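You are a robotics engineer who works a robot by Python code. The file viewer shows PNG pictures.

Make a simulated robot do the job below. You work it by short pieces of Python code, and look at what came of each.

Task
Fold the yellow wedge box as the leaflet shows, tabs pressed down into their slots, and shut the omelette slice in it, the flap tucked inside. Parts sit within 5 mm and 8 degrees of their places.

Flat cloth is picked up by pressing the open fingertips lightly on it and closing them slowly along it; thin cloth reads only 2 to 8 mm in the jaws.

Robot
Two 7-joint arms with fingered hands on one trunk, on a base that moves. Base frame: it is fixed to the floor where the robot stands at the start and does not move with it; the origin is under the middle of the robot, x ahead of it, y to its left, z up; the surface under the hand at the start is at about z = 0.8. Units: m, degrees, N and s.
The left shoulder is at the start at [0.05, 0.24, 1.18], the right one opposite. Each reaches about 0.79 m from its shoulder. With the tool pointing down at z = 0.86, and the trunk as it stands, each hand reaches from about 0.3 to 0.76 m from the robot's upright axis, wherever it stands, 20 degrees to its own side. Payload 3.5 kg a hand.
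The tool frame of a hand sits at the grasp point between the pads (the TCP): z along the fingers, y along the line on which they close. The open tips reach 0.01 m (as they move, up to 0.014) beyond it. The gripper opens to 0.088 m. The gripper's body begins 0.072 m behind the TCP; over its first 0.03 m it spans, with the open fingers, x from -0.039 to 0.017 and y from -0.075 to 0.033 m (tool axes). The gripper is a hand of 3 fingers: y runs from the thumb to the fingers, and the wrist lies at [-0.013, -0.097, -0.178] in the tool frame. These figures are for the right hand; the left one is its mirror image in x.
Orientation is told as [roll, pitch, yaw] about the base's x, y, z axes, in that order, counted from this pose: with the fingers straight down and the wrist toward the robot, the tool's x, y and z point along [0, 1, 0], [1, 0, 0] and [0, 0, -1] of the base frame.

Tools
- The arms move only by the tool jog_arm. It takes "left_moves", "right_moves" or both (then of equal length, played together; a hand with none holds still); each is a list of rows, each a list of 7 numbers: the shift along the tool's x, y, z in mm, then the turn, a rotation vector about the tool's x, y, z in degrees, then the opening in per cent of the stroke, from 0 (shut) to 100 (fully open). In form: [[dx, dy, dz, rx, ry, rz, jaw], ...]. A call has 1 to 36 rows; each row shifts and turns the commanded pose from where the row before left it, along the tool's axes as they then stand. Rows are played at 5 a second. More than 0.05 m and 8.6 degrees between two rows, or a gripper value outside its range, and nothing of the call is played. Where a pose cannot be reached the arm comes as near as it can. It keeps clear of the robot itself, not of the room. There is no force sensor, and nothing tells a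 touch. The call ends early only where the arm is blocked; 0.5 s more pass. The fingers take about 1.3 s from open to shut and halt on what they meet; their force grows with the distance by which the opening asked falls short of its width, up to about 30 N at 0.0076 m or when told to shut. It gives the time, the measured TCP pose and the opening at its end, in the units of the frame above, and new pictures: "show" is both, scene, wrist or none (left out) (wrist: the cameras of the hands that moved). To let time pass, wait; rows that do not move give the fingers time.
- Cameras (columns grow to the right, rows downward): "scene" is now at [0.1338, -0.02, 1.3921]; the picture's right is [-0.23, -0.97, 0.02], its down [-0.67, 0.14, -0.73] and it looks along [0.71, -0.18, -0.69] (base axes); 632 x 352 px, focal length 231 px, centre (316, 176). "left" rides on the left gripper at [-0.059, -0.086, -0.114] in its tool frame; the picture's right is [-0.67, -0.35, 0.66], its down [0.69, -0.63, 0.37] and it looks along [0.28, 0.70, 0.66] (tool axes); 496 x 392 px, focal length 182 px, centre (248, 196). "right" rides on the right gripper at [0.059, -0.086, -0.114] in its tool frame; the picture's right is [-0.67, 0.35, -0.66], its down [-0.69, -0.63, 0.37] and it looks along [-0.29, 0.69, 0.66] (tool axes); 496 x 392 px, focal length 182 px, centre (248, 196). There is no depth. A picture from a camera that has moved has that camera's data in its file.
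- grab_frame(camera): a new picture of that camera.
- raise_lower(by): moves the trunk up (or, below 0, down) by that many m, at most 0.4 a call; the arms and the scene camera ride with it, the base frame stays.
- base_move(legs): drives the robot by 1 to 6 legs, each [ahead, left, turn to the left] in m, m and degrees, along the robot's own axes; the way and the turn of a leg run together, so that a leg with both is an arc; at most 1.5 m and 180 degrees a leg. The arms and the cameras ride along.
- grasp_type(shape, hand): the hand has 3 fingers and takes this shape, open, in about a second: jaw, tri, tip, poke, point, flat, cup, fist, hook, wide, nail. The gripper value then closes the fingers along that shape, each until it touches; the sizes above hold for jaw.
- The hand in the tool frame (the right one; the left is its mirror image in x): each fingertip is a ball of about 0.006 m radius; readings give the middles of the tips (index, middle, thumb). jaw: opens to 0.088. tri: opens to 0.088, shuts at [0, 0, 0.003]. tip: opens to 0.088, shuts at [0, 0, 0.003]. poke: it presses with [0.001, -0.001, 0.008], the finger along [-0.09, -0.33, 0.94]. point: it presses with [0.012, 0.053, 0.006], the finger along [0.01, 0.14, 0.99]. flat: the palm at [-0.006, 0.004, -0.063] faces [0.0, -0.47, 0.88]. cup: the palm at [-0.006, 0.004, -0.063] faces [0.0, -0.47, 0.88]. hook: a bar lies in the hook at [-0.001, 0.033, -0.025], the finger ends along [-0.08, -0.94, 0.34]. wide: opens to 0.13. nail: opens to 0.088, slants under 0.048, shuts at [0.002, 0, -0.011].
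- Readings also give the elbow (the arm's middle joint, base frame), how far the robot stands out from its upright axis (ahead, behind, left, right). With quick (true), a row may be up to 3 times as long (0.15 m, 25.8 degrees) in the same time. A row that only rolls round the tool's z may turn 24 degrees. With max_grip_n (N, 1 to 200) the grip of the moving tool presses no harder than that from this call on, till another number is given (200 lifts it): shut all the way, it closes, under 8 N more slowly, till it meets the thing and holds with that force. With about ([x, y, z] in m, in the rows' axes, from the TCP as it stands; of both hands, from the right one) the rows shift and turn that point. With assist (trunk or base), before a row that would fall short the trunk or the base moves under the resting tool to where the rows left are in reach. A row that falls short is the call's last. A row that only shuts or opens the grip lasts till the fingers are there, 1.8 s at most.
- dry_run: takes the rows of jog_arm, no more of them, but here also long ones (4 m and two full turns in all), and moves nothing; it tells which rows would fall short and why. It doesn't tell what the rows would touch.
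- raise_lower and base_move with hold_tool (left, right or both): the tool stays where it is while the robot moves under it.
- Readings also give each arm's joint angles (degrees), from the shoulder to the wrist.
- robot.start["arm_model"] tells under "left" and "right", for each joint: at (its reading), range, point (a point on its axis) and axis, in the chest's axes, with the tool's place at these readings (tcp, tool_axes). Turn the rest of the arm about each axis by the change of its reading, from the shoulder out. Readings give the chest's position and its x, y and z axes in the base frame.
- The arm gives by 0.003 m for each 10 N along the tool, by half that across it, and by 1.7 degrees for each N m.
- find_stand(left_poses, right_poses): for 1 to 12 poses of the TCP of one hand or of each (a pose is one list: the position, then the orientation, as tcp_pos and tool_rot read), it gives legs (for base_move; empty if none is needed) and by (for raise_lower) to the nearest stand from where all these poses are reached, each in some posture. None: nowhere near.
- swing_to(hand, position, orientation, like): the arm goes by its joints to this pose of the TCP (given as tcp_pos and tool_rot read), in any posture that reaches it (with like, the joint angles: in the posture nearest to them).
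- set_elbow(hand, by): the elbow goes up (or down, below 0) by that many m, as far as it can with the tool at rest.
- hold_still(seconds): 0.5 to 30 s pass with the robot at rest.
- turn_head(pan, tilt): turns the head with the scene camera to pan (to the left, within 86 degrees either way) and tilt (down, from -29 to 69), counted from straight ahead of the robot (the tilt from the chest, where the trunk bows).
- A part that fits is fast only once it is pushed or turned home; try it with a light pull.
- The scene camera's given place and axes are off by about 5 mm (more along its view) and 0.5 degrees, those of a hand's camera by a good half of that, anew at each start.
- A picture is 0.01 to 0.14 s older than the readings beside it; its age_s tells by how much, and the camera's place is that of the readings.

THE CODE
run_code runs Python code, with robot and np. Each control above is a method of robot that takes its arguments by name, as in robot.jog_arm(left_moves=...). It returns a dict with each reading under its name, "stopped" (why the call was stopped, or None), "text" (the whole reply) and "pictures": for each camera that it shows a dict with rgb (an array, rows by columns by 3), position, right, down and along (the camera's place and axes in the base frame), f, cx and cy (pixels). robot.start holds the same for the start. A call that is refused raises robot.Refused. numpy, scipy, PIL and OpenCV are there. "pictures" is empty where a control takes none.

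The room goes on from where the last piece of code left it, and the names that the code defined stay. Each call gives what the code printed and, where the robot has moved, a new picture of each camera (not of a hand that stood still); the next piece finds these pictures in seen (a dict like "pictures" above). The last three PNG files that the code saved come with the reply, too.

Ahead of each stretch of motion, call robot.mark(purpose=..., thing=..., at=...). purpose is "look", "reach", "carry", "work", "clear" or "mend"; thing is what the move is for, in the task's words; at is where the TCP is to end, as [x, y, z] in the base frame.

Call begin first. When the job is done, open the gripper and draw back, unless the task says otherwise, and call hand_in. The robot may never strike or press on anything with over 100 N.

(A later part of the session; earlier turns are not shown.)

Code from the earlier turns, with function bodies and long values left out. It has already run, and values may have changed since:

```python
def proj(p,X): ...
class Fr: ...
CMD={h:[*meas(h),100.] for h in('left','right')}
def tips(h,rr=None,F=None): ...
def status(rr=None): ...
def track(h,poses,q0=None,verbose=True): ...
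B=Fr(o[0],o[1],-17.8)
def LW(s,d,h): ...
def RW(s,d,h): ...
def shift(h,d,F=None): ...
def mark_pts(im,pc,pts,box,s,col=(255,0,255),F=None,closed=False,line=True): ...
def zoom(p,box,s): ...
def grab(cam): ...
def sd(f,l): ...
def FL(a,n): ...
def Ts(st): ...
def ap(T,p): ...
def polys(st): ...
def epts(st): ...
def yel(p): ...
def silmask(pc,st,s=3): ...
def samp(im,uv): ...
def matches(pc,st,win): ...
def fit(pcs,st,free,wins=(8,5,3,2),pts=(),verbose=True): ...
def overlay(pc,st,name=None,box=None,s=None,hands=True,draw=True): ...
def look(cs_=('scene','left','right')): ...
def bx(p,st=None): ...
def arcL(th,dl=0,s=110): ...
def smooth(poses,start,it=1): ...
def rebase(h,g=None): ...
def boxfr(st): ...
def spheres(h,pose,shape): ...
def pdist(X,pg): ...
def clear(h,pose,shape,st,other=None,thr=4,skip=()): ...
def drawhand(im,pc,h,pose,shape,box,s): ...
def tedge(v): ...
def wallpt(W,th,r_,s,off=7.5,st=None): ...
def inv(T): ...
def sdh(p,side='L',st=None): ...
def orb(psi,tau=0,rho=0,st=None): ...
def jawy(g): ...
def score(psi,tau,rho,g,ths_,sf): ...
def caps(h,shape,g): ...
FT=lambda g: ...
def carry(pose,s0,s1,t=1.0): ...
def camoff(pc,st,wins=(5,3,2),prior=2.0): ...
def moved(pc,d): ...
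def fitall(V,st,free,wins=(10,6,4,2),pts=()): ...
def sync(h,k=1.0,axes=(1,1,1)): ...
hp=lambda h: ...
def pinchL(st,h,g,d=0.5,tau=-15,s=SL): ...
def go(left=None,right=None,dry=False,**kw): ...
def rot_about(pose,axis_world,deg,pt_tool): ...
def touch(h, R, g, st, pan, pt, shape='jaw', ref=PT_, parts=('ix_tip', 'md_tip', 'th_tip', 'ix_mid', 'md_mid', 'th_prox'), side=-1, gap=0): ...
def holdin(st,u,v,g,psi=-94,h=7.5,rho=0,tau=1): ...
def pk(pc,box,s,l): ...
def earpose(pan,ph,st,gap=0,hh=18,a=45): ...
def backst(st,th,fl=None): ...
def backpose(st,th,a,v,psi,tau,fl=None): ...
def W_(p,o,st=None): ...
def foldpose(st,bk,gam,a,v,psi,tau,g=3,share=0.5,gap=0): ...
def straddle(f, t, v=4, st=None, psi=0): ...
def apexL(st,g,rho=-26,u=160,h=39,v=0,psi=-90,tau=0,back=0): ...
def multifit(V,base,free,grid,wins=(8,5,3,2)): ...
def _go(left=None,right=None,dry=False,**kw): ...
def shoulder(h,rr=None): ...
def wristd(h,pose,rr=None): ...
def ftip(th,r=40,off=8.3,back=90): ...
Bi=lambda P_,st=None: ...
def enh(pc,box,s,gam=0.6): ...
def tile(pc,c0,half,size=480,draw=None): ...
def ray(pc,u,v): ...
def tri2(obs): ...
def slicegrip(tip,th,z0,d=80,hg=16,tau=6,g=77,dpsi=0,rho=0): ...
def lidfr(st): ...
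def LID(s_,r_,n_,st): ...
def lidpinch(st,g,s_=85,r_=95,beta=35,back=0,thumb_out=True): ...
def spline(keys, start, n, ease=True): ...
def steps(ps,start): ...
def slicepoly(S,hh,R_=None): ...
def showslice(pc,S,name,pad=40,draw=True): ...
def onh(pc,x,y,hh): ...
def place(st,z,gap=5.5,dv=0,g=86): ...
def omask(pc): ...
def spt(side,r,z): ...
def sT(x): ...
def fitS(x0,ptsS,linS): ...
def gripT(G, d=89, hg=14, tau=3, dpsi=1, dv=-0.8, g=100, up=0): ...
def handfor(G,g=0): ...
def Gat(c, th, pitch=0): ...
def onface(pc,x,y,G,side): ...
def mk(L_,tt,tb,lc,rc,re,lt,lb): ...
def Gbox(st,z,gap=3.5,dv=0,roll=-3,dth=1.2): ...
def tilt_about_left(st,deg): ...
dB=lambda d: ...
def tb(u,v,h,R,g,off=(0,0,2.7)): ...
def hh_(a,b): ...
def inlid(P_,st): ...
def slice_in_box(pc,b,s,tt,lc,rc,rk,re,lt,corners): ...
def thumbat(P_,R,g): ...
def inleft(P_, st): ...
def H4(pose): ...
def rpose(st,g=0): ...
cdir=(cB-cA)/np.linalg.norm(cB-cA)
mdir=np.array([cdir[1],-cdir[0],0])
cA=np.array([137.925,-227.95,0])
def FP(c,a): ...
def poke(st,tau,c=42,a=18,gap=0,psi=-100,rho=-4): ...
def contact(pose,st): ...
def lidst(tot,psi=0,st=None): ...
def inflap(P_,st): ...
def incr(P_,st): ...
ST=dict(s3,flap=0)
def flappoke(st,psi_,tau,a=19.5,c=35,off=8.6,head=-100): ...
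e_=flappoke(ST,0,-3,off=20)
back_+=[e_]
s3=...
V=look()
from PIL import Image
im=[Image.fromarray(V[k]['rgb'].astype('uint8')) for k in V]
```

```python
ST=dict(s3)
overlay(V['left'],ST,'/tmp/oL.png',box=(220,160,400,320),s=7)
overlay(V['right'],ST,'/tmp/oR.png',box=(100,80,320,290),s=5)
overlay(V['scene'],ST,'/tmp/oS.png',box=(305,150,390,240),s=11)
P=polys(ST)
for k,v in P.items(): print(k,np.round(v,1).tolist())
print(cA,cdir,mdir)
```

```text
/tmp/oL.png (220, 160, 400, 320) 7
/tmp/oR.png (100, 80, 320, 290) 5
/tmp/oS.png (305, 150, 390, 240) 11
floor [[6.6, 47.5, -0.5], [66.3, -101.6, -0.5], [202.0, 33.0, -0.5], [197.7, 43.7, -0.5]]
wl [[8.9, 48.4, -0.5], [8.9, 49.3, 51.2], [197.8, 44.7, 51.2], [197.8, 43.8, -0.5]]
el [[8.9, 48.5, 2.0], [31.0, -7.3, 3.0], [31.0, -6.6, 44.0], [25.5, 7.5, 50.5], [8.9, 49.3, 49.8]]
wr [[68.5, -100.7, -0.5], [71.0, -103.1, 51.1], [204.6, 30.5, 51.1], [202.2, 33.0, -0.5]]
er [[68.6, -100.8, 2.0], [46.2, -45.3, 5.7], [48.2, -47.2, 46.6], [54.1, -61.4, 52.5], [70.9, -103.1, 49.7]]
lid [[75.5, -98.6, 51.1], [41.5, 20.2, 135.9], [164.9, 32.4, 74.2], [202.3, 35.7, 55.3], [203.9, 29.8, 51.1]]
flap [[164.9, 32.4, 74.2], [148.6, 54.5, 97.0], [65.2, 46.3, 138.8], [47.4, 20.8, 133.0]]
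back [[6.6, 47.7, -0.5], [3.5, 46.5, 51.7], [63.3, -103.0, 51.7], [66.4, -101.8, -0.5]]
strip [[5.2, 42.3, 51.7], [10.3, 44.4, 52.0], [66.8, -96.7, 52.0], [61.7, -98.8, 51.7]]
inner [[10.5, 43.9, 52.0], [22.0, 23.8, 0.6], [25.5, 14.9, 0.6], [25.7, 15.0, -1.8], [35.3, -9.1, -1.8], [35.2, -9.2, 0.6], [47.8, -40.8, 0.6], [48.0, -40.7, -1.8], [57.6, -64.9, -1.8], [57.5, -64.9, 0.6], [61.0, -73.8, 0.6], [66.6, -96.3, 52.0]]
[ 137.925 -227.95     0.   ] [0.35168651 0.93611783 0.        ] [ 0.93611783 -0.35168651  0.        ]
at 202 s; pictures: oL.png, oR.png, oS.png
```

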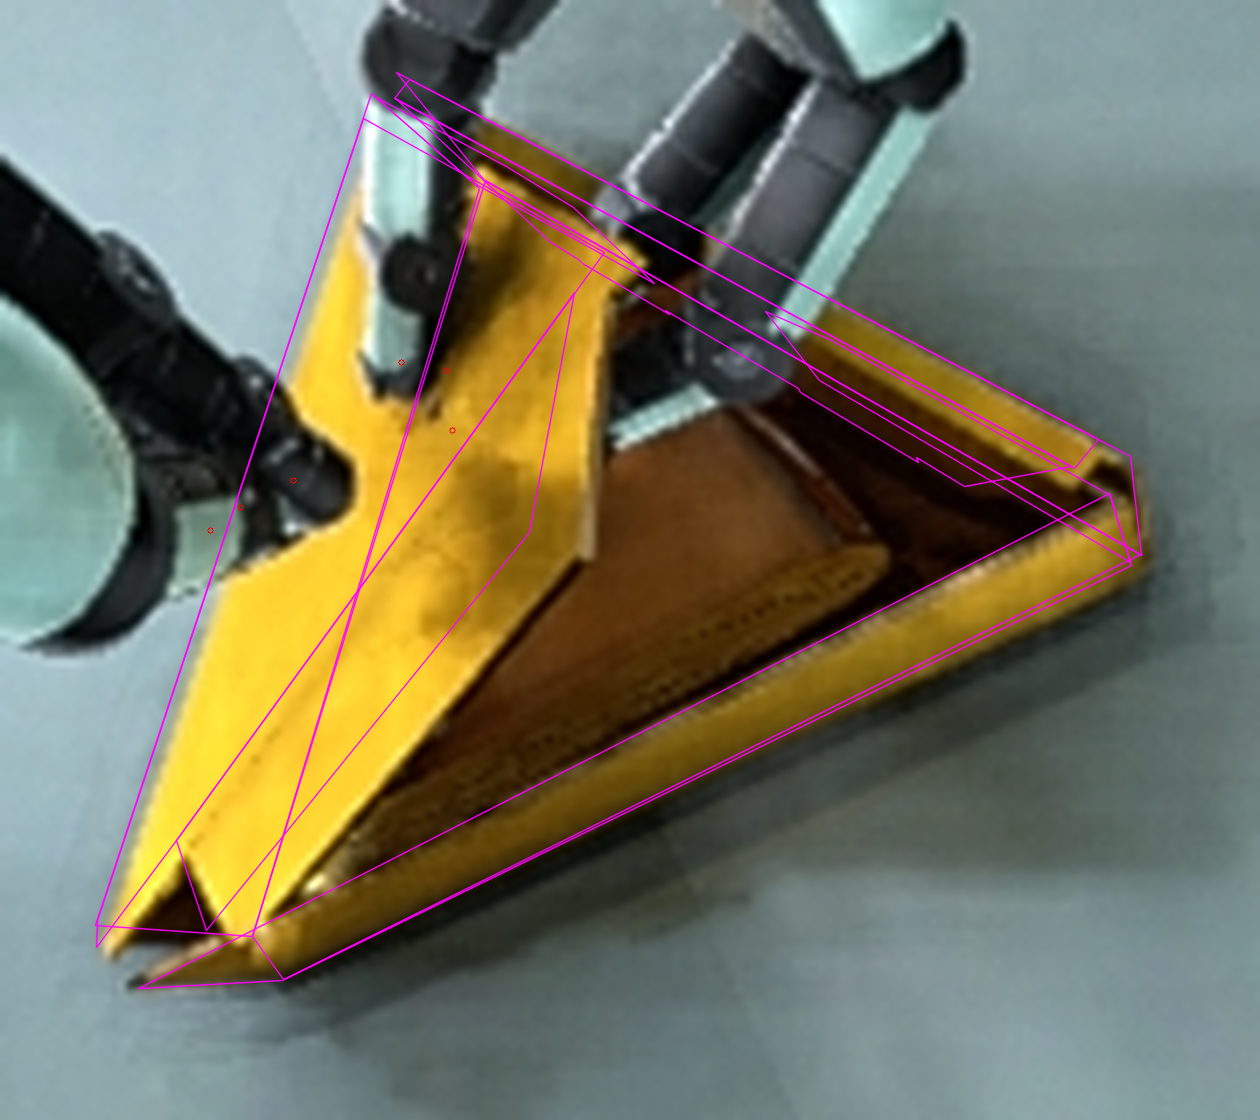

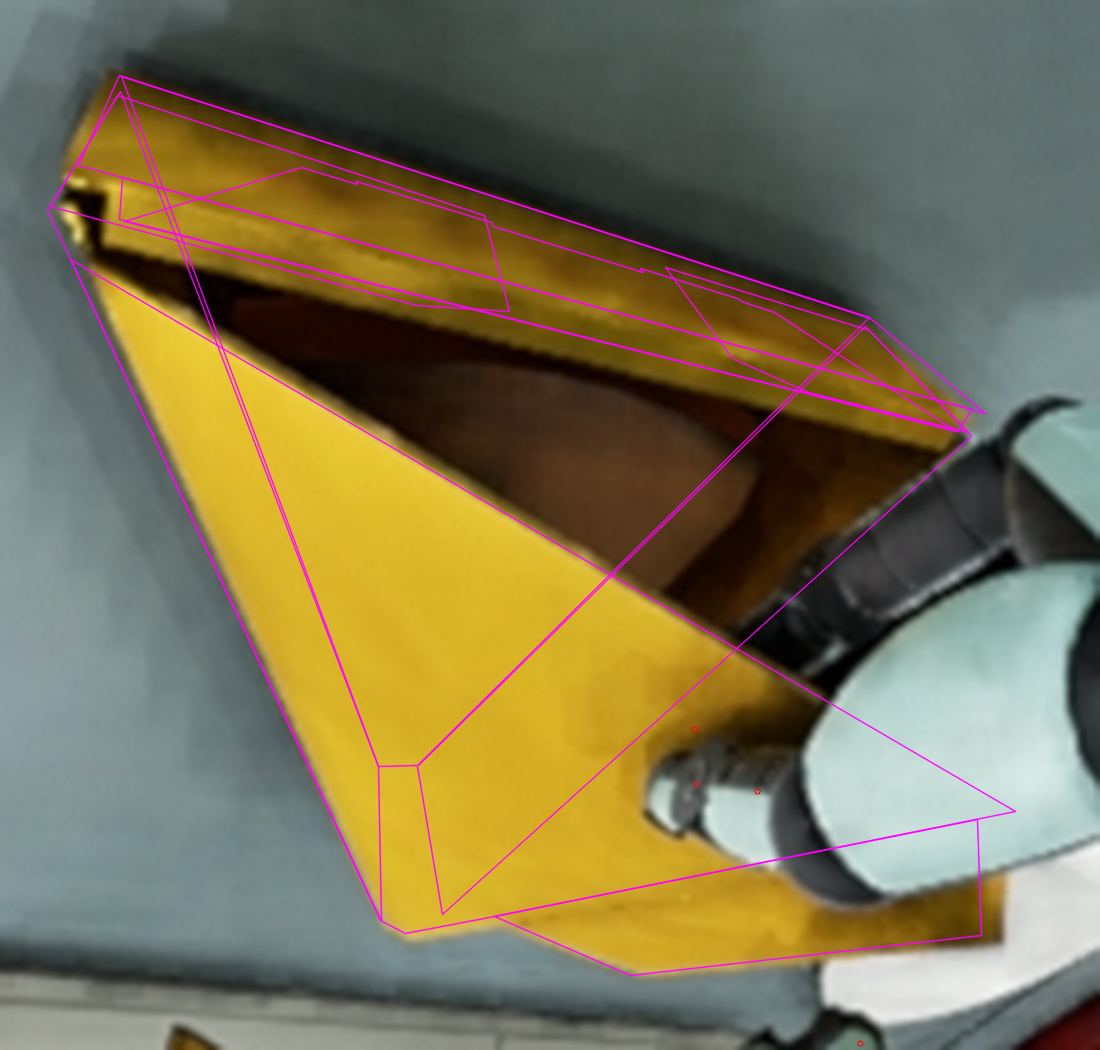

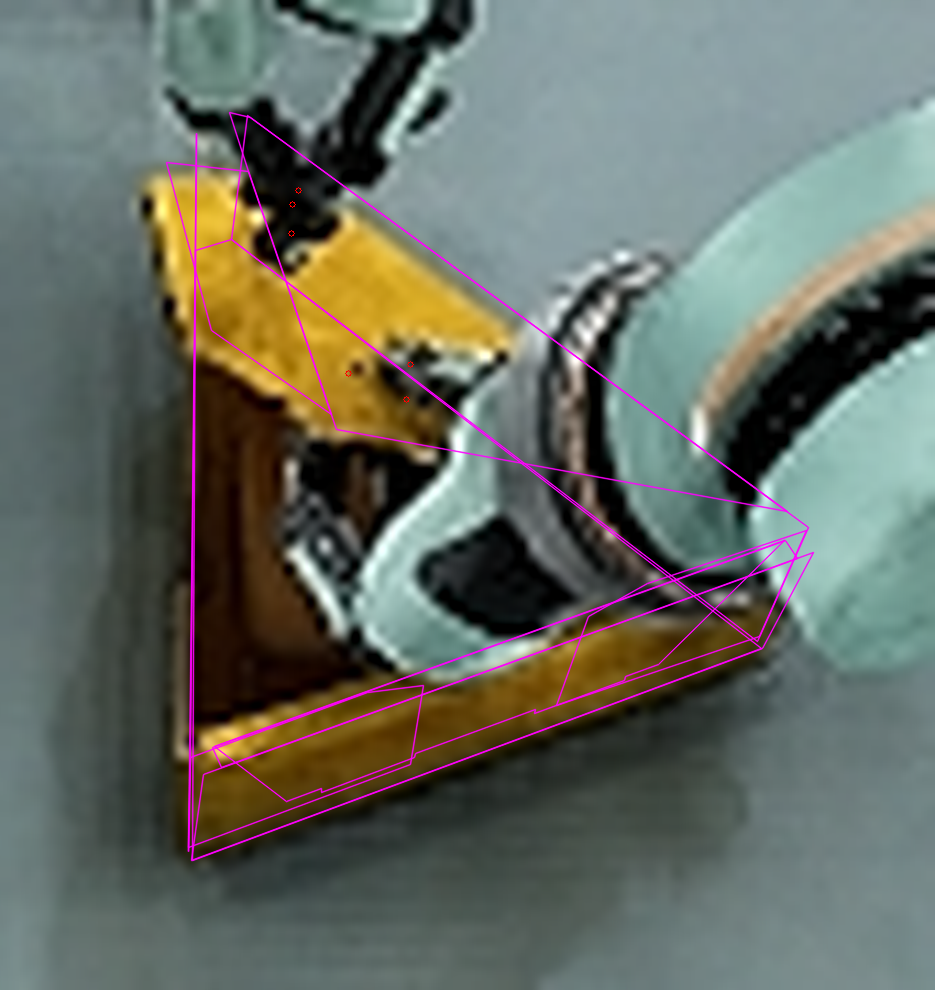

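```python
from scipy.optimize import least_squares
def pix(box,s,xy): return np.array([box[0]+xy[0]/s-0.5,box[1]+xy[1]/s-0.5])
def outer(st,name,i,t=1.0):
    P=polys(st)[name]; T=Ts(st)[name]
    return P[i]-t*T[:3,2]
def pfit(V,picks,st,free,prior={},verbose=True):
    def mk(x):
        s=dict(st); 
        for k,v in zip(free,x): s[k]=v
        return s
    def res(x):
        s=mk(x); r=[]; PP=polys(s); TT=Ts(s)
        for cam,name,i,t,uv in picks:
            p=PP[name][i]-t*TT[name][:3,2]
            r+=list(np.ravel(proj(V[cam],B.w(p)))[:2]-uv)
        for k,(m,sd) in prior.items(): r.append((s[k]-m)/sd)
        return np.array(r)
    o=least_squares(res,[st[k] for k in free],loss='soft_l1')
    s=mk(o.x); r=res(o.x)
    if verbose:
        print({k:round(s[k],1) for k in free})
        for j,p in enumerate(picks): print('  ',p[:3],np.round(r[2*j:2*j+2],1))
    return s
print(proj(V['left'],B.w(polys(ST)['lid'][1])), pk(V['left'],(220,160,400,320),7,[(602,253)]) if False else '')
bL=(220,160,400,320);bR=(100,80,320,290);bS=(305,150,390,240)
picks=[('left','lid',1,2,pix(bL,7,(645,265))),('left','flap',3,2,pix(bL,7,(612,300))),('left','flap',2,1,pix(bL,7,(588,556))),('left','flap',0,2,pix(bL,7,(187,855))),
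('left','lid',3,1,pix(bL,7,(108,958))),('left','wl',2,1,pix(bL,7,(130,985))),('left','wl',3,2,pix(bL,7,(285,985))),('left','wl',0,2,pix(bL,7,(1150,565))),('left','back',1,2,pix(bL,7,(1135,458))),
('right','back',3,2,pix(bR,5,(112,68))),('right','back',2,2,pix(bR,5,(62,178))),('right','lid',0,2,pix(bR,5,(85,258))),('right','lid',3,2,pix(bR,5,(408,940))),('right','flap',0,2,pix(bR,5,(510,925))),('right','flap',1,2,pix(bR,5,(640,978))),('right','flap',2,2,pix(bR,5,(1002,942))),('right','back',0,2,pix(bR,5,(865,315))),
('scene','flap',1,2,pix(bS,11,(148,182))),('scene','flap',2,2,pix(bS,11,(178,338))),('scene','back',0,2,pix(bS,11,(188,865))),('scene','back',1,2,pix(bS,11,(182,755))),('scene','back',3,2,pix(bS,11,(768,645)))]
s4=pfit(V,picks,ST,['x','y','th','wr','lid','flap','back','wl'])
s5=pfit(V,picks,s4,['x','y','th','z','rx','ry','wr','lid','flap','back','wl'])
print(Ts(ST)['lid'].round(2))
```

```text
[306.22321148 195.9565838 ] 
{'x': np.float64(37.8), 'y': np.float64(-28.0), 'th': np.float64(21.8), 'wr': np.float64(91.4), 'lid': np.float64(52.0), 'flap': np.float64(-2.8), 'back': np.float64(89.4), 'wl': np.float64(91.0)}
   ('left', 'lid', 1) [-0.3 -0.2]
   ('left', 'flap', 3) [-0.   0.5]
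   ('left', 'flap', 2) [-1.4 -0.7]
   ('left', 'flap', 0) [-0.1 -0.7]
   ('left', 'lid', 3) [-0.3  0.1]
   ('left', 'wl', 2) [ 0.6 -0.1]
   ('left', 'wl', 3) [-0.3  0.8]
   ('left', 'wl', 0) [-2.6  1.8]
   ('left', 'back', 1) [-2.6  0.6]
   ('right', 'back', 3) [-0.  -0.2]
   ('right', 'back', 2) [ 0.8 -0.3]
   ('right', 'lid', 0) [0.7 1.9]
   ('right', 'lid', 3) [ 1.7 -0.3]
   ('right', 'flap', 0) [-0.5 -1.2]
   ('right', 'flap', 1) [ 1.  -0.7]
   ('right', 'flap', 2) [-0.4 -3.5]
   ('right', 'back', 0) [ 1.1 -0.1]
   ('scene', 'flap', 1) [ 1.3 -0.9]
   ('scene', 'flap', 2) [2.2 1. ]
   ('scene', 'back', 0) [1.4 0.3]
   ('scene', 'back', 1) [2.7 1.5]
   ('scene', 'back', 3) [0.6 1. ]
{'x': np.float64(36.9), 'y': np.float64(-28.2), 'th': np.float64(21.7), 'z': np.float64(1.7), 'rx': np.float64(-0.3), 'ry': np.float64(0.5), 'wr': np.float64(91.0), 'lid': np.float64(52.7), 'flap': np.float64(-3.0), 'back': np.float64(89.1), 'wl': np.float64(90.7)}
   ('left', 'lid', 1) [-0.2 -0. ]
   ('left', 'flap', 3) [-0.1  0.7]
   ('left', 'flap', 2) [-1.5 -0.1]
   ('left', 'flap', 0) [-0.4 -0.9]
   ('left', 'lid', 3) [-0.5 -0.3]
   ('left', 'wl', 2) [ 0.6 -0.1]
   ('left', 'wl', 3) [-0.2  0.3]
   ('left', 'wl', 0) [-2.2  1. ]
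   ('left', 'back', 1) [-2.  -0.1]
   ('right', 'back', 3) [-0.1 -0.7]
   ('right', 'back', 2) [ 1. -0.]
   ('right', 'lid', 0) [0.4 2.9]
   ('right', 'lid', 3) [1.7 0. ]
   ('right', 'flap', 0) [-0.3 -0.7]
   ('right', 'flap', 1) [ 1.3 -0.2]
   ('right', 'flap', 2) [ 0.6 -2.3]
   ('right', 'back', 0) [ 2.1 -0. ]
   ('scene', 'flap', 1) [ 1.2 -1. ]
   ('scene', 'flap', 2) [1.9 0.8]
   ('scene', 'back', 0) [1.5 0.2]
   ('scene', 'back', 1) [2.6 1.4]
   ('scene', 'back', 3) [0.9 0.8]
[[   0.43    0.79   -0.44  162.11]
 [   0.87   -0.23    0.44 -152.65]
 [   0.24   -0.57   -0.79  -27.02]
 [   0.      0.      0.      1.  ]]
at 202 s; pictures: none, as the robot has not moved
```

```python
ST=dict(s4); ST.update(x=37.5,y=-28.0,th=21.8,z=0.3,wr=91.2,lid=52.3,flap=-2.0,back=89.2,wl=90.8)
ST={k:float(v) for k,v in ST.items()}
for h in ['left','right']:
    print(h,[np.round(incr(t,ST),1).tolist() for t in tips(h)], type(tips(h)))
print('Q',incr(LID(62,52,-10,ST),ST))
print('FP',FP(42,22))
print(CMD['left'],CMD['right'])
print(lidst(150,60))
print(clear('left',CMD['left'],'jaw',ST))
print(hh_(CMD['left'],CMD['right']))
sp=spheres('left',CMD['left'],'jaw'); print(type(sp),len(sp)); print(sp[0] if not isinstance(sp,dict) else sp.keys())
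print(inleft(polys(lidst(150,100))['flap'][1],ST))
```

```text
left [[38.1, 15.1, -28.9], [52.1, 13.4, -33.8], [44.7, 15.7, -32.9]] <class 'numpy.ndarray'>
right [[45.6, -31.6, 1.3], [44.5, -15.4, 0.0], [44.9, -27.7, -7.5]] <class 'numpy.ndarray'>
Q [ 58.60824663 -62.27584603 -10.        ]
FP [ 173.29042591 -196.37015437    0.        ]
[array([ 0.57533691, -0.38371123,  0.95011356]), array([[ 0.97794417, -0.20069793, -0.0578407 ],
       [-0.19690752, -0.9782542 ,  0.06516244],
       [-0.06966087, -0.05233596, -0.99619692]]), 0.0] [array([ 0.54903656, -0.40303637,  0.90607642]), array([[-0.33987155, -0.30190513,  0.89068692],
       [-0.8028319 ,  0.58640774, -0.10758395],
       [-0.48982556, -0.75165102, -0.44168238]]), 0.0]
{'x': 37.5, 'y': -28.0, 'th': 21.8, 'z': 0.3, 'rx': 0.0, 'ry': 0.0, 'wl': 90.8, 'el': 113.0, 'wr': np.float64(92.0), 'er': 113.0, 'lid': np.float64(58.0), 'flap': 60, 'back': 89.2, 'strip': 90.0, 'inner': 90.0}
{}
(np.float64(28.4), 'ix_tip', 'th_prox')
<class 'tuple'> 3
[[ 9.04483180e+01  3.33529169e+01  1.47465152e+02]
 [ 9.06422484e+01  3.55580476e+01  1.53753572e+02]
 [ 9.08361788e+01  3.77631782e+01  1.60041993e+02]
 [ 9.10301091e+01  3.99683088e+01  1.66330414e+02]
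 [ 9.10301091e+01  3.99683088e+01  1.66330414e+02]
 [ 9.06040929e+01  4.15556448e+01  1.73574408e+02]
 [ 9.01780767e+01  4.31429807e+01  1.80818402e+02]
 [ 8.97520604e+01  4.47303166e+01  1.88062397e+02]
 [ 8.93260442e+01  4.63176525e+01  1.95306391e+02]
 [ 9.04088934e+01  4.47481767e+01  2.08204615e+02]
 [ 8.92570599e+01  5.03069707e+01  2.15063675e+02]
 [ 8.81052265e+01  5.58657646e+01  2.21922734e+02]
 [ 8.68786649e+01  2.03636662e+01  1.47657355e+02]
 [ 8.78134320e+01  1.68528940e+01  1.55341800e+02]
 [ 8.87481991e+01  1.33421218e+01  1.63026244e+02]
 [ 8.87481991e+01  1.33421218e+01  1.63026244e+02]
 [ 8.90942252e+01  7.77145095e+00  1.68733623e+02]
 [ 8.94402513e+01  2.20078006e+00  1.74441001e+02]
 [ 8.97862775e+01 -3.36989082e+00  1.80148380e+02]
 [ 8.97862775e+01 -3.36989082e+00  1.80148380e+02]
 [ 8.93839320e+01 -1.70903833e+00  1.86586990e+02]
 [ 8.89815866e+01 -4.81858270e-02  1.93025600e+02]
 [ 8.85792411e+01  1.61266667e+00  1.99464210e+02]
 [ 8.81768957e+01  3.27351917e+00  2.05902820e+02]
 [ 8.77745502e+01  4.93437167e+00  2.12341431e+02]
 [ 8.73722048e+01  6.59522417e+00  2.18780041e+02]
 [ 1.00719692e+02  2.19464480e+01  1.46184004e+02]
 [ 1.01654459e+02  1.84356758e+01  1.53868449e+02]
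 [ 1.02589226e+02  1.49249037e+01  1.61552894e+02]
 [ 1.02589226e+02  1.49249037e+01  1.61552894e+02]
 [ 1.04160582e+02  1.00316910e+01  1.67673888e+02]
 [ 1.05731937e+02  5.13847833e+00  1.73794882e+02]
 [ 1.07303292e+02  2.45265677e-01  1.79915877e+02]
 [ 1.07303292e+02  2.45265677e-01  1.79915877e+02]
 [ 1.08172940e+02  1.42234389e+00  1.86417604e+02]
 [ 1.09042588e+02  2.59942210e+00  1.92919331e+02]
 [ 1.09912236e+02  3.77650031e+00  1.99421059e+02]
 [ 1.10781884e+02  4.95357853e+00  2.05922786e+02]
 [ 1.11651532e+02  6.13065674e+00  2.12424513e+02]
 [ 1.12521180e+02  7.30773495e+00  2.18926241e+02]
 [ 8.66162461e+01  5.92974762e+01  2.49290714e+02]
 [ 8.68985118e+01  5.42303561e+01  2.46634660e+02]
 [ 8.71807775e+01  4.91632360e+01  2.43978607e+02]
 [ 8.74630432e+01  4.40961160e+01  2.41322553e+02]
 [ 8.77453089e+01  3.90289959e+01  2.38666500e+02]
 [ 8.80275746e+01  3.39618758e+01  2.36010446e+02]
 [ 8.83098403e+01  2.88947557e+01  2.33354393e+02]
 [ 8.85921060e+01  2.38276356e+01  2.30698339e+02]
 [ 8.88743717e+01  1.87605156e+01  2.28042286e+02]
 [ 8.91566374e+01  1.36933955e+01  2.25386232e+02]
 [ 8.94389030e+01  8.62627541e+00  2.22730179e+02]
 [ 1.06442708e+02  6.15269063e+01  2.47897496e+02]
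 [ 1.06860696e+02  5.62635057e+01  2.45423249e+02]
 [ 1.07278683e+02  5.10001051e+01  2.42949001e+02]
 [ 1.07696671e+02  4.57367045e+01  2.40474754e+02]
 [ 1.08114659e+02  4.04733039e+01  2.38000507e+02]
 [ 1.08532647e+02  3.52099032e+01  2.35526259e+02]
 [ 1.08950635e+02  2.99465026e+01  2.33052012e+02]
 [ 1.09368622e+02  2.46831020e+01  2.30577764e+02]
 [ 1.09786610e+02  1.94197014e+01  2.28103517e+02]
 [ 1.10204598e+02  1.41563008e+01  2.25629270e+02]
 [ 1.10622586e+02  8.89290017e+00  2.23155022e+02]
 [ 1.07563385e+02  7.27088344e+01  2.67383608e+02]
 [ 1.07449643e+02  8.02074360e+01  2.77764265e+02]
 [ 1.07315273e+02  9.88652170e+01  3.05708301e+02]
 [ 1.07279993e+02  1.02415962e+02  3.10888162e+02]
 [ 1.07244714e+02  1.05966708e+02  3.16068024e+02]
 [ 1.07209434e+02  1.09517453e+02  3.21247885e+02]
 [ 1.07174155e+02  1.13068199e+02  3.26427746e+02]
 [ 1.07138876e+02  1.16618944e+02  3.31607607e+02]
 [ 3.21516761e+01  1.00511581e+02  2.72290892e+02]
 [ 2.99901931e+01  1.04729364e+02  2.76991301e+02]
 [ 2.78287100e+01  1.08947148e+02  2.81691711e+02]
 [ 2.56672270e+01  1.13164931e+02  2.86392120e+02]
 [ 3.63452195e+01  1.09182677e+02  2.88422423e+02]
 [ 4.16153668e+01  1.07443394e+02  2.88860807e+02]
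 [ 4.68855140e+01  1.05704112e+02  2.89299190e+02]
 [ 5.21556612e+01  1.03964829e+02  2.89737574e+02]
 [ 5.74258085e+01  1.02225547e+02  2.90175958e+02]
 [ 6.26959557e+01  1.00486265e+02  2.90614342e+02]
 [ 6.79661029e+01  9.87469822e+01  2.91052726e+02]
 [ 7.32362502e+01  9.70076998e+01  2.91491110e+02]
 [ 7.85063974e+01  9.52684174e+01  2.91929493e+02]
 [ 8.37765446e+01  9.35291350e+01  2.92367877e+02]
 [ 8.90466918e+01  9.17898526e+01  2.92806261e+02]
 [ 9.43168391e+01  9.00505702e+01  2.93244645e+02]]
(array(2.47806446), np.float64(53.53851686623354))
at 202 s; pictures: none, as the robot has not moved
```

```python
ez=np.array([0,0,1.])
def CR(c,m,n,st):
    T=Ts(st)['lid']; return T[:3,:3]@(cA+c*cdir+m*mdir+n*ez)+T[:3,3]
print(incr(CR(42,22,-10,ST),ST))
def wdir(d): return (B.w(np.array(d,float))-B.w(np.zeros(3)))*1000
print(wdir([1,0,0]),wdir([0,0,1]))
def strad(st,psi,a=22,c=44,Q=(53,-60),pn=0,pt=0,rho=0,d=9.5,gF=0):
    s_,c_=np.sin(np.radians(psi)),np.cos(np.radians(psi))
    Pt=CR(c,a*c_+(d-pt)*s_,a*s_-(d-pt)*c_+pn,st); Pf=CR(Q[0],Q[1],-d+pn-gF,st)
    D=Pf-Pt; L=np.linalg.norm(D); w=np.sqrt(L*L-25)
    g=(w/2-6.5)/0.435
    e=D/L
    x0=np.cross(e,[0,0,-1.]); x0/=np.linalg.norm(x0); z0=np.cross(x0,e)
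    r=np.radians(rho); x1=x0*np.cos(r)+z0*np.sin(r); z=np.cross(x1,e)
    al=np.arctan2(5,w)   # index lies at tool x=-5
    y=e*np.cos(al)+x1*np.sin(al); x=np.cross(y,z)
    Rb=np.c_[x,y,z]
    tcp=Pt-Rb@np.array([0,-w/2,3.])
    R=np.c_[wdir(x),wdir(y),wdir(z)]
    return [B.w(tcp),R,g]
for psi in [0,20,40,60,80,100]:
    for rho in [0]:
        st=dict(ST,flap=psi)
        p=strad(ST,psi,a=23-4*psi/100,rho=rho)
        print(psi,rho,B.l(p[0]).round(1),np.round(p[1][:,1],2),np.round(p[1][:,2],2),round(p[2],1),'wr',np.round(wristd('left',p)),hh_(p,CMD['right']),clear('left',p,'jaw',st))
for tot in [143.5,146,148,150,152]:
    print(tot,[(psi,)+tuple(np.round(np.array(inleft(polys(dict(ST,lid=tot-ST['wr'],flap=psi))['flap'][1],ST),float),1)) for psi in [40,60,70,80,90,100,110]])
```

```text
[ 42.  22. -10.]
[ 0.95212939 -0.3056953   0.        ] [0. 0. 1.]
0 0 [ 85.6   6.  115.7] [-0.23 -0.86 -0.45] [ 0.15  0.43 -0.89] 80.8 wr 518.0 (np.float64(18.5), 'ix_tip', 'ix_tip') {'ix_tip:lid': 2.8, 'th_tip:flap': 3.7}
20 0 [ 84.    8.5 112.7] [-0.21 -0.9  -0.37] [ 0.11  0.36 -0.93] 82.6 wr 505.0 (np.float64(18.4), 'ix_tip', 'ix_tip') {'ix_tip:lid': 2.8, 'th_tip:flap': 3.6}
40 0 [ 82.2   9.8 109.3] [-0.18 -0.94 -0.3 ] [ 0.07  0.29 -0.96] 82.0 wr 493.0 (np.float64(17.4), 'ix_mid', 'th_prox') {'ix_tip:lid': 2.7, 'th_tip:flap': 3.4}
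60 0 [ 80.6   9.8 105.9] [-0.14 -0.97 -0.22] [ 0.04  0.21 -0.98] 79.4 wr 483.0 (np.float64(16.2), 'ix_mid', 'th_prox') {'ix_tip:lid': 2.7, 'th_tip:flap': 3.2}
80 0 [ 79.3   8.5 102.8] [-0.1  -0.98 -0.15] [ 0.03  0.15 -0.99] 74.9 wr 473.0 (np.float64(15.5), 'ix_mid', 'th_prox') {'ix_tip:lid': 2.6, 'th_tip:flap': 2.8}
100 0 [ 78.3   6.2 100.4] [-0.06 -0.99 -0.1 ] [ 0.01  0.1  -1.  ] 68.8 wr 466.0 (np.float64(15.3), 'ix_mid', 'th_prox') {'ix_tip:lid': 2.6, 'th_tip:flap': 2.4}
143.5 [(40, np.float64(-16.5), np.float64(78.0)), (60, np.float64(-12.3), np.float64(70.1)), (70, np.float64(-9.2), np.float64(66.7)), (80, np.float64(-5.4), np.float64(63.9)), (90, np.float64(-1.2), np.float64(61.6)), (100, np.float64(3.3), np.float64(60.0)), (110, np.float64(8.0), np.float64(59.2))]
146 [(40, np.float64(-17.3), np.float64(75.1)), (60, np.float64(-12.8), np.float64(67.2)), (70, np.float64(-9.5), np.float64(63.9)), (80, np.float64(-5.7), np.float64(61.1)), (90, np.float64(-1.5), np.float64(59.0)), (100, np.float64(3.1), np.float64(57.6)), (110, np.float64(7.8), np.float64(56.9))]
148 [(40, np.float64(-17.8), np.float64(72.7)), (60, np.float64(-13.1), np.float64(64.9)), (70, np.float64(-9.8), np.float64(61.6)), (80, np.float64(-5.9), np.float64(58.9)), (90, np.float64(-1.6), np.float64(56.9)), (100, np.float64(3.0), np.float64(55.6)), (110, np.float64(7.8), np.float64(55.0))]
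150 [(40, np.float64(-18.2), np.float64(70.4)), (60, np.float64(-13.4), np.float64(62.6)), (70, np.float64(-10.0), np.float64(59.4)), (80, np.float64(-6.0), np.float64(56.7)), (90, np.float64(-1.7), np.float64(54.8)), (100, np.float64(3.0), np.float64(53.6)), (110, np.float64(7.7), np.float64(53.1))]
152 [(40, np.float64(-18.6), np.float64(68.0)), (60, np.float64(-13.6), np.float64(60.2)), (70, np.float64(-10.1), np.float64(57.1)), (80, np.float64(-6.1), np.float64(54.5)), (90, np.float64(-1.7), np.float64(52.7)), (100, np.float64(3.0), np.float64(51.6)), (110, np.float64(7.8), np.float64(51.2))]
at 202 s; pictures: none, as the robot has not moved
```

```python
def mind(a,b,names):
    pa,ra,na=spheres('left',a,'jaw'); pb,rb,nb=spheres('right',b,'jaw')
    d=np.linalg.norm(pa[:,None]-pb[None],axis=2)-np.array(ra)[:,None]-np.array(rb)[None]
    out={}
    for n in sorted(set(na)):
        idx=[i for i,x in enumerate(na) if x==n]; dd=d[idx]; j=np.unravel_index(dd.argmin(),dd.shape)
        if dd.min()<35: out[n]=(round(float(dd.min())),nb[j[1]])
    return out
for rho in [-10,0,10]:
    ps=[strad(ST,psi,a=23-4*psi/100,rho=rho) for psi in [0,35,70,105]]
    print('rho',rho,[np.round(p[1][:,2],2).tolist() for p in ps],[round(float(wristd('left',p))) for p in ps])
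    for p,psi in zip(ps,[0,35,70,105]): print('   ',mind(p,CMD['right'],None),clear('left',p,'jaw',dict(ST,flap=psi),thr=9))
    track('left',ps)
```

```text
rho -10 [[0.31, 0.37, -0.88], [0.25, 0.26, -0.93], [0.2, 0.15, -0.97], [0.18, 0.06, -0.98]] [492, 471, 453, 442]
    {np.str_('cam'): (27, np.str_('wrist')), np.str_('flange'): (35, np.str_('flange')), np.str_('ix_mid'): (19, np.str_('th_prox')), np.str_('ix_prox'): (15, np.str_('th_base')), np.str_('ix_tip'): (18, np.str_('ix_tip')), np.str_('md_mid'): (26, np.str_('th_tip')), np.str_('md_prox'): (30, np.str_('th_prox')), np.str_('md_tip'): (23, np.str_('th_tip')), np.str_('palm'): (14, np.str_('th_base')), np.str_('th_base'): (32, np.str_('th_base')), np.str_('th_tip'): (32, np.str_('md_tip')), np.str_('wrist'): (33, np.str_('wrist'))} {'ix_tip:lid': 2.8, 'th_tip:flap': 3.5}
    {np.str_('ix_mid'): (16, np.str_('th_prox')), np.str_('ix_prox'): (12, np.str_('th_prox')), np.str_('ix_tip'): (18, np.str_('ix_tip')), np.str_('md_mid'): (23, np.str_('th_tip')), np.str_('md_prox'): (25, np.str_('th_prox')), np.str_('md_tip'): (22, np.str_('th_tip')), np.str_('palm'): (13, np.str_('th_base')), np.str_('th_base'): (34, np.str_('th_base')), np.str_('th_prox'): (34, np.str_('md_tip')), np.str_('th_tip'): (30, np.str_('md_tip'))} {'ix_tip:lid': 2.7, 'th_tip:flap': 3.4}
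    {np.str_('ix_mid'): (14, np.str_('th_prox')), np.str_('ix_prox'): (9, np.str_('th_prox')), np.str_('ix_tip'): (17, np.str_('th_prox')), np.str_('md_mid'): (20, np.str_('th_tip')), np.str_('md_prox'): (22, np.str_('th_prox')), np.str_('md_tip'): (20, np.str_('th_tip')), np.str_('palm'): (12, np.str_('th_base')), np.str_('th_base'): (33, np.str_('th_prox')), np.str_('th_prox'): (27, np.str_('md_mid')), np.str_('th_tip'): (24, np.str_('md_tip'))} {'ix_tip:lid': 2.6, 'th_tip:flap': 2.9}
    {np.str_('ix_mid'): (14, np.str_('th_prox')), np.str_('ix_prox'): (9, np.str_('th_prox')), np.str_('ix_tip'): (16, np.str_('th_prox')), np.str_('md_mid'): (18, np.str_('th_tip')), np.str_('md_prox'): (22, np.str_('th_prox')), np.str_('md_tip'): (18, np.str_('th_tip')), np.str_('palm'): (11, np.str_('th_base')), np.str_('th_base'): (28, np.str_('th_prox')), np.str_('th_prox'): (17, np.str_('md_mid')), np.str_('th_tip'): (16, np.str_('md_tip'))} {'ix_tip:lid': 2.6, 'md_tip:lid': 8.4, 'th_prox:flap': 3.3, 'th_prox:lid': 3.3, 'th_tip:flap': 2.3, 'th_tip:lid': 6.3}
[ 79.  15. -65.  79.  94. -97.  12.] 0.0 [-38. 283. 308.]
[ 73.  20. -62.  85.  89. -90.  13.] 0.0 [-44. 314. 287.]
[ 68.  22. -59.  91.  82. -84.  16.] 0.0 [-54. 336. 266.]
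[ 64.  23. -58.  94.  76. -79.  18.] 0.0 [-64. 348. 248.]
rho 0 [[0.15, 0.43, -0.89], [0.08, 0.31, -0.95], [0.03, 0.18, -0.98], [0.01, 0.08, -1.0]] [518, 496, 478, 465]
    {np.str_('cam'): (31, np.str_('wrist')), np.str_('ix_mid'): (21, np.str_('th_prox')), np.str_('ix_prox'): (23, np.str_('th_prox')), np.str_('ix_tip'): (18, np.str_('ix_tip')), np.str_('md_mid'): (26, np.str_('th_tip')), np.str_('md_prox'): (33, np.str_('th_prox')), np.str_('md_tip'): (23, np.str_('th_tip')), np.str_('palm'): (27, np.str_('th_base')), np.str_('th_tip'): (32, np.str_('md_tip'))} {'ix_tip:lid': 2.8, 'md_tip:lid': 8.4, 'th_tip:flap': 3.7}
    {np.str_('ix_mid'): (18, np.str_('th_prox')), np.str_('ix_prox'): (19, np.str_('th_prox')), np.str_('ix_tip'): (18, np.str_('ix_tip')), np.str_('md_mid'): (23, np.str_('th_tip')), np.str_('md_prox'): (28, np.str_('th_prox')), np.str_('md_tip'): (22, np.str_('th_tip')), np.str_('palm'): (26, np.str_('th_base')), np.str_('th_prox'): (35, np.str_('md_tip')), np.str_('th_tip'): (30, np.str_('md_tip'))} {'ix_tip:lid': 2.8, 'md_tip:lid': 7.7, 'th_tip:flap': 3.5}
    {np.str_('ix_mid'): (16, np.str_('th_prox')), np.str_('ix_prox'): (16, np.str_('th_prox')), np.str_('ix_tip'): (18, np.str_('th_tip')), np.str_('md_mid'): (21, np.str_('th_tip')), np.str_('md_prox'): (26, np.str_('th_prox')), np.str_('md_tip'): (21, np.str_('th_tip')), np.str_('palm'): (25, np.str_('th_prox')), np.str_('th_prox'): (28, np.str_('md_tip')), np.str_('th_tip'): (24, np.str_('md_tip'))} {'ix_tip:lid': 2.7, 'md_tip:lid': 7.1, 'th_tip:flap': 3.0}
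    {np.str_('ix_mid'): (15, np.str_('th_prox')), np.str_('ix_prox'): (16, np.str_('th_prox')), np.str_('ix_tip'): (17, np.str_('th_prox')), np.str_('md_mid'): (19, np.str_('th_tip')), np.str_('md_prox'): (26, np.str_('th_prox')), np.str_('md_tip'): (19, np.str_('th_tip')), np.str_('palm'): (22, np.str_('th_prox')), np.str_('th_base'): (30, np.str_('th_prox')), np.str_('th_prox'): (18, np.str_('md_tip')), np.str_('th_tip'): (16, np.str_('md_tip'))} {'ix_tip:lid': 2.6, 'md_tip:lid': 6.4, 'th_prox:flap': 4.3, 'th_prox:lid': 4.4, 'th_tip:flap': 2.3, 'th_tip:lid': 6.9}
[  81.   13.  -64.   69.  104. -100.   11.] 0.0 [-37. 268. 313.]
[ 75.  18. -60.  77.  99. -92.  12.] 0.0 [-42. 302. 293.]
[ 69.  21. -57.  83.  93. -85.  13.] 0.0 [-51. 328. 271.]
[ 65.  22. -56.  87.  88. -80.  15.] 0.0 [-61. 342. 254.]
rho 10 [[-0.02, 0.48, -0.88], [-0.09, 0.34, -0.93], [-0.14, 0.21, -0.97], [-0.16, 0.11, -0.98]] [544, 522, 503, 489]
    {np.str_('ix_mid'): (22, np.str_('th_prox')), np.str_('ix_prox'): (28, np.str_('th_prox')), np.str_('ix_tip'): (19, np.str_('ix_tip')), np.str_('md_mid'): (26, np.str_('th_tip')), np.str_('md_tip'): (23, np.str_('th_tip')), np.str_('th_tip'): (32, np.str_('md_tip'))} {'ix_tip:lid': 2.9, 'md_tip:lid': 6.1, 'th_tip:flap': 3.8}
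    {np.str_('ix_mid'): (20, np.str_('th_tip')), np.str_('ix_prox'): (24, np.str_('th_prox')), np.str_('ix_tip'): (18, np.str_('ix_tip')), np.str_('md_mid'): (24, np.str_('th_tip')), np.str_('md_prox'): (32, np.str_('th_prox')), np.str_('md_tip'): (23, np.str_('th_tip')), np.str_('th_tip'): (30, np.str_('md_tip'))} {'ix_tip:lid': 2.8, 'md_tip:lid': 5.5, 'th_tip:flap': 3.6}
    {np.str_('ix_mid'): (18, np.str_('th_tip')), np.str_('ix_prox'): (21, np.str_('th_prox')), np.str_('ix_tip'): (18, np.str_('th_tip')), np.str_('md_mid'): (21, np.str_('th_tip')), np.str_('md_prox'): (30, np.str_('th_prox')), np.str_('md_tip'): (21, np.str_('th_tip')), np.str_('palm'): (33, np.str_('th_prox')), np.str_('th_prox'): (28, np.str_('md_tip')), np.str_('th_tip'): (24, np.str_('md_tip'))} {'ix_tip:lid': 2.7, 'md_tip:lid': 4.9, 'th_tip:flap': 3.1}
    {np.str_('ix_mid'): (17, np.str_('th_tip')), np.str_('ix_prox'): (20, np.str_('th_prox')), np.str_('ix_tip'): (17, np.str_('th_tip')), np.str_('md_mid'): (20, np.str_('th_tip')), np.str_('md_prox'): (30, np.str_('th_prox')), np.str_('md_tip'): (20, np.str_('th_tip')), np.str_('palm'): (30, np.str_('th_prox')), np.str_('th_base'): (33, np.str_('th_prox')), np.str_('th_prox'): (19, np.str_('md_tip')), np.str_('th_tip'): (16, np.str_('md_tip'))} {'ix_tip:lid': 2.6, 'md_tip:lid': 4.3, 'th_prox:flap': 5.0, 'th_prox:lid': 5.1, 'th_tip:flap': 2.3, 'th_tip:lid': 7.5}
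[  82.   10.  -62.   58.  113. -104.   10.] 0.0 [-39. 249. 316.]
[ 76.  15. -58.  67. 109. -96.  11.] 0.0 [-41. 288. 294.]
[ 70.  19. -55.  74. 104. -89.  11.] 0.0 [-50. 315. 272.]
[ 66.  21. -53.  79.  99. -83.  12.] 0.0 [-59. 331. 254.]
at 202 s; pictures: none, as the robot has not moved
```

```python
QQ=(56,-54); RHO=6
def shift(p,dBmm,g=None): return [p[0]+wdir(dBmm)/1000,p[1],p[2] if g is None else g]
nl=Ts(ST)['lid'][:3,2]
def fold(psi,st=None,pn=None,pt=0):
    st=ST if st is None else st
    if pn is None: pn=float(np.interp(psi,[15,35,60,100],[1.5,4.5,5,4]))
    return strad(st,psi,a=23-2.5*psi/100,Q=QQ,rho=RHO,pn=pn,pt=pt)
for psi in [15,45,75,105]:
    p=strad(ST,psi,a=23-2.5*psi/100,Q=QQ,rho=RHO); print(psi,round(p[2],1),mind(p,CMD['right'],None),clear('left',p,'jaw',dict(ST,flap=psi),thr=9))
p15=fold(15)
hov=shift(p15,-nl*10+np.array([0,0,8.]))
mid=[(CMD['left'][0]+hov[0])/2+np.array([0,0,0.007]),None,None]
from scipy.spatial.transform import Rotation as Rot, Slerp
def slerp(Ra,Rb,t): return Slerp([0,1],Rot.from_matrix([Ra,Rb]))(t).as_matrix()
seq=[]
N=7
for i in range(1,N+1):
    t=i/N; e=t*t*(3-2*t)*0.6+0.4*t
    pos=CMD['left'][0]*(1-e)+hov[0]*e+np.array([0,0,0.006*np.sin(np.pi*t)])
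    seq.append([pos,slerp(CMD['left'][1],hov[1],e),min(hov[2],hov[2]*i/5.5)])
for t in [0.35,0.7,1.0]:
    seq.append([hov[0]*(1-t)+p15[0]*t,p15[1],p15[2]])
for psi in [22,29,36,43,50]: seq.append(fold(psi))
for p in seq:
    print(B.l(p[0]).round(1),round(p[2],1),hh_(p,CMD['right'])[0],clear('left',p,'jaw',ST,thr=6))
hold=[[CMD['right'][0],CMD['right'][1],0]]*len(seq)
r=go(left=seq,right=hold,dry=True)
print(r['text'][:600] if isinstance(r,dict) else r)
```

```text
15 76.2 {np.str_('ix_mid'): (17, np.str_('th_tip')), np.str_('ix_prox'): (25, np.str_('th_prox')), np.str_('ix_tip'): (14, np.str_('th_tip')), np.str_('md_mid'): (22, np.str_('th_tip')), np.str_('md_prox'): (34, np.str_('th_prox')), np.str_('md_tip'): (20, np.str_('th_tip')), np.str_('th_tip'): (32, np.str_('md_tip'))} {'ix_tip:lid': 2.8, 'md_tip:lid': 6.4, 'th_tip:flap': 3.6}
45 76.0 {np.str_('ix_mid'): (15, np.str_('th_tip')), np.str_('ix_prox'): (21, np.str_('th_prox')), np.str_('ix_tip'): (14, np.str_('th_tip')), np.str_('md_mid'): (20, np.str_('th_tip')), np.str_('md_prox'): (31, np.str_('th_prox')), np.str_('md_tip'): (19, np.str_('th_tip')), np.str_('palm'): (34, np.str_('th_prox')), np.str_('th_prox'): (34, np.str_('md_tip')), np.str_('th_tip'): (29, np.str_('md_tip'))} {'ix_tip:lid': 2.7, 'md_tip:lid': 5.8, 'th_tip:flap': 3.4}
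75 71.0 {np.str_('ix_mid'): (14, np.str_('th_tip')), np.str_('ix_prox'): (19, np.str_('th_prox')), np.str_('ix_tip'): (13, np.str_('th_tip')), np.str_('md_mid'): (18, np.str_('th_tip')), np.str_('md_prox'): (29, np.str_('th_prox')), np.str_('md_tip'): (18, np.str_('th_tip')), np.str_('palm'): (31, np.str_('th_prox')), np.str_('th_prox'): (28, np.str_('md_tip')), np.str_('th_tip'): (24, np.str_('md_tip'))} {'ix_tip:lid': 2.7, 'md_tip:lid': 5.2, 'th_tip:flap': 2.9}
105 61.9 {np.str_('ix_mid'): (13, np.str_('th_tip')), np.str_('ix_prox'): (18, np.str_('th_prox')), np.str_('ix_tip'): (13, np.str_('th_tip')), np.str_('md_mid'): (17, np.str_('th_tip')), np.str_('md_prox'): (29, np.str_('th_prox')), np.str_('md_tip'): (17, np.str_('th_tip')), np.str_('palm'): (29, np.str_('th_prox')), np.str_('th_base'): (34, np.str_('th_prox')), np.str_('th_prox'): (19, np.str_('md_tip')), np.str_('th_tip'): (17, np.str_('md_tip'))} {'ix_tip:lid': 2.6, 'md_tip:lid': 4.6, 'th_prox:flap': 5.9, 'th_prox:lid': 6.0, 'th_tip:flap': 2.4, 'th_tip:lid': 8.3}
[ 91.3  25.  150.8] 13.9 24.0 {}
[ 91.1  22.3 149.8] 27.7 18.8 {}
[ 90.8  19.  147.2] 41.6 13.7 {}
[ 90.6  15.4 143.3] 55.4 10.7 {}
[ 90.3  12.1 138.4] 69.3 12.1 {}
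[ 90.1   9.3 133.2] 76.2 14.3 {}
[ 90.    7.6 128.7] 76.2 15.0 {}
[ 88.5   9.1 123.1] 76.2 13.5 {'th_tip:flap': 5.7}
[ 87.1  10.6 117.4] 76.2 13.3 {'th_tip:flap': 0.0}
[ 85.8  11.8 112.6] 76.2 14.1 {'ix_tip:lid': 1.3, 'md_tip:lid': 4.9, 'th_tip:flap': -4.9}
[ 84.7  13.  110.7] 76.6 13.6 {'ix_tip:lid': 0.3, 'md_tip:lid': 3.7, 'th_tip:flap': -5.8}
[ 83.7  14.1 108.6] 76.7 13.1 {'ix_tip:lid': -0.8, 'md_tip:lid': 2.6, 'th_prox:flap': 3.2, 'th_tip:flap': -6.6}
[ 82.7  14.9 106.6] 76.6 12.7 {'ix_tip:lid': -1.7, 'md_tip:lid': 1.5, 'th_prox:flap': -0.7, 'th_tip:flap': -4.3}
[ 82.   15.2 105.3] 76.1 12.7 {'ix_tip:lid': -1.9, 'md_tip:lid': 1.2, 'th_prox:flap': -3.8, 'th_tip:flap': -7.3}
[ 81.3  15.4 103.9] 75.5 12.6 {'ix_tip:lid': -2.1, 'md_tip:lid': 0.9, 'th_prox:flap': -6.7, 'th_tip:flap': -4.5}
15 rows; every row is in reach
left fingertips at the last pose, as now bent (base frame): [[0.557, -0.388, 0.902], [0.57, -0.394, 0.898], [0.563, -0.392, 0.902]]
right fingertips at the last pose, as now bent (base frame): [[0.55, -0.404, 0.9], [0.556, -0.392, 0.908], [0.554, -0.405, 0.91]]
every row is in reach
left fingertips at the last pose, as now bent (base frame): [[0.557, -0.388, 0.902], [0.57, -0.394, 0.898], [0.563, -0.392, 0.902]]
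right fingertips at the last pose, as now bent (base frame): [[0.55, -0.404, 0.9], [0.556, -0.392, 0.908], [0.554, -0.405, 0.91]]
at 204 s; pictures: scene
```

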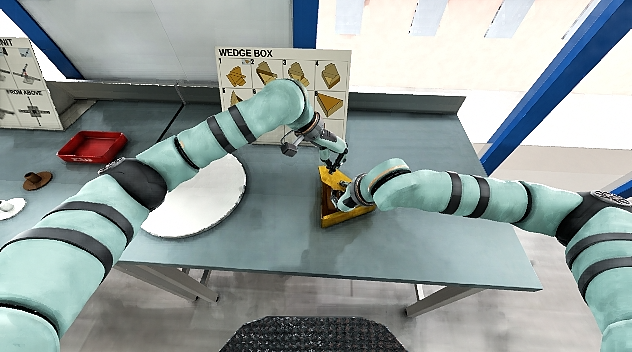

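```python
def fold(psi,st=None,pn=None,pt=0,a=20.5):
    st=ST if st is None else st
    if pn is None: pn=float(np.interp(psi,[15,35,60,100],[1.5,4.5,5,4]))
    return strad(st,psi,a=a,Q=QQ,rho=RHO,pn=pn,pt=pt)
p15=fold(15)
hov=shift(p15,-nl*14)
seq=[];N=8
for i in range(1,N+1):
    t=i/N; e=t*t*(3-2*t)*0.6+0.4*t
    pos=CMD['left'][0]*(1-e)+hov[0]*e+np.array([0,0,0.011*np.sin(np.pi*t)])
    seq.append([pos,slerp(CMD['left'][1],hov[1],e),min(hov[2],hov[2]*i/5.5)])
for p in seq: print(B.l(p[0]).round(1),round(p[2],1),hh_(p,CMD['right'])[0],clear('left',p,'jaw',ST,thr=8))
hold=[[CMD['right'][0],CMD['right'][1],0]]*len(seq)
robot.mark(purpose='reach',thing="the lid's tuck flap",at=[float(v) for v in p15[0]])
r=go(left=seq,right=hold,max_grip_n=30)
status()
for h in ['left','right']: print(h,[np.round(incr(t,ST),1).tolist() for t in tips(h)])
V=look()
overlay(V['left'],ST,'/tmp/oL.png'); overlay(V['right'],ST,'/tmp/oR.png',box=(100,80,330,320),s=4);overlay(V['scene'],ST,'/tmp/oS.png',box=(295,140,390,240),s=9)
```

```text
[ 91.4  25.1 152.3] 13.4 25.3 {}
[ 91.4  22.5 152.8] 26.9 21.4 {}
[ 91.5  19.3 151.3] 40.3 17.2 {}
[ 91.5  15.8 147.9] 53.7 14.0 {}
[ 91.6  12.3 142.8] 67.1 13.7 {}
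[ 91.6   9.1 136.6] 73.8 15.9 {}
[ 91.7   6.5 129.9] 73.8 16.4 {}
[ 91.7   4.9 123.7] 73.8 17.5 {}
t 206.2 stopped None
left tcp [ 92.    6.1 122.5] err [ 0.3  1.2 -1.2] rot err [-0.8  0.3 -0. ] open 0.0649 q [81.3, 14.0, -62.5, 65.7, 109.3, -98.2, 13.7]
   tips [[91.2, -28.1, 104.6], [106.3, -25.7, 103.7], [86.3, 42.0, 135.4]] tool [[-0.0049, 0.0382, 0.003], [0.0104, 0.0381, 0.0028], [-0.0008, -0.0385, 0.0031]]
right tcp [ 73.2   2.7 106.4] err [1.  2.4 0.3] rot err [0.1 0.1 0.1] open 0.0 q [56.9, 49.1, -64.8, 122.4, 63.0, -73.6, -62.1]
   tips [[75.5, 0.4, 102.2], [75.5, 11.9, 107.4], [77.0, 1.7, 110.0]] tool [[0.0039, 0.001, 0.0035], [-0.0087, 0.0025, 0.0031], [-0.0012, -0.0049, 0.0016]]
t 206.2 stopped None
left tcp [ 92.    6.1 122.5] err [ 0.3  1.2 -1.2] rot err [-0.8  0.3 -0. ] open 0.0649 q [81.3, 14.0, -62.5, 65.7, 109.3, -98.2, 13.7]
   tips [[91.2, -28.1, 104.6], [106.3, -25.7, 103.7], [86.3, 42.0, 135.4]] tool [[-0.0049, 0.0382, 0.003], [0.0104, 0.0381, 0.0028], [-0.0008, -0.0385, 0.0031]]
right tcp [ 73.2   2.7 106.4] err [1.  2.4 0.3] rot err [0.1 0.1 0.1] open 0.0 q [56.9, 49.1, -64.8, 122.4, 63.0, -73.6, -62.1]
   tips [[75.5, 0.4, 102.2], [75.5, 11.9, 107.4], [77.0, 1.7, 110.0]] tool [[0.0039, 0.001, 0.0035], [-0.0087, 0.0025, 0.0031], [-0.0012, -0.0049, 0.0016]]
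left [[56.6, -53.0, -21.1], [70.7, -49.4, -25.7], [44.5, 22.6, -14.3]]
right [[45.8, -30.0, -0.6], [44.4, -17.4, 0.1], [43.9, -25.4, -6.9]]
/tmp/oL.png (191, 123, 392, 330) 4
/tmp/oR.png (100, 80, 330, 320) 4
/tmp/oS.png (295, 140, 390, 240) 9
at 206 s; pictures: scene, left, oL.png, oR.png, oS.png
```

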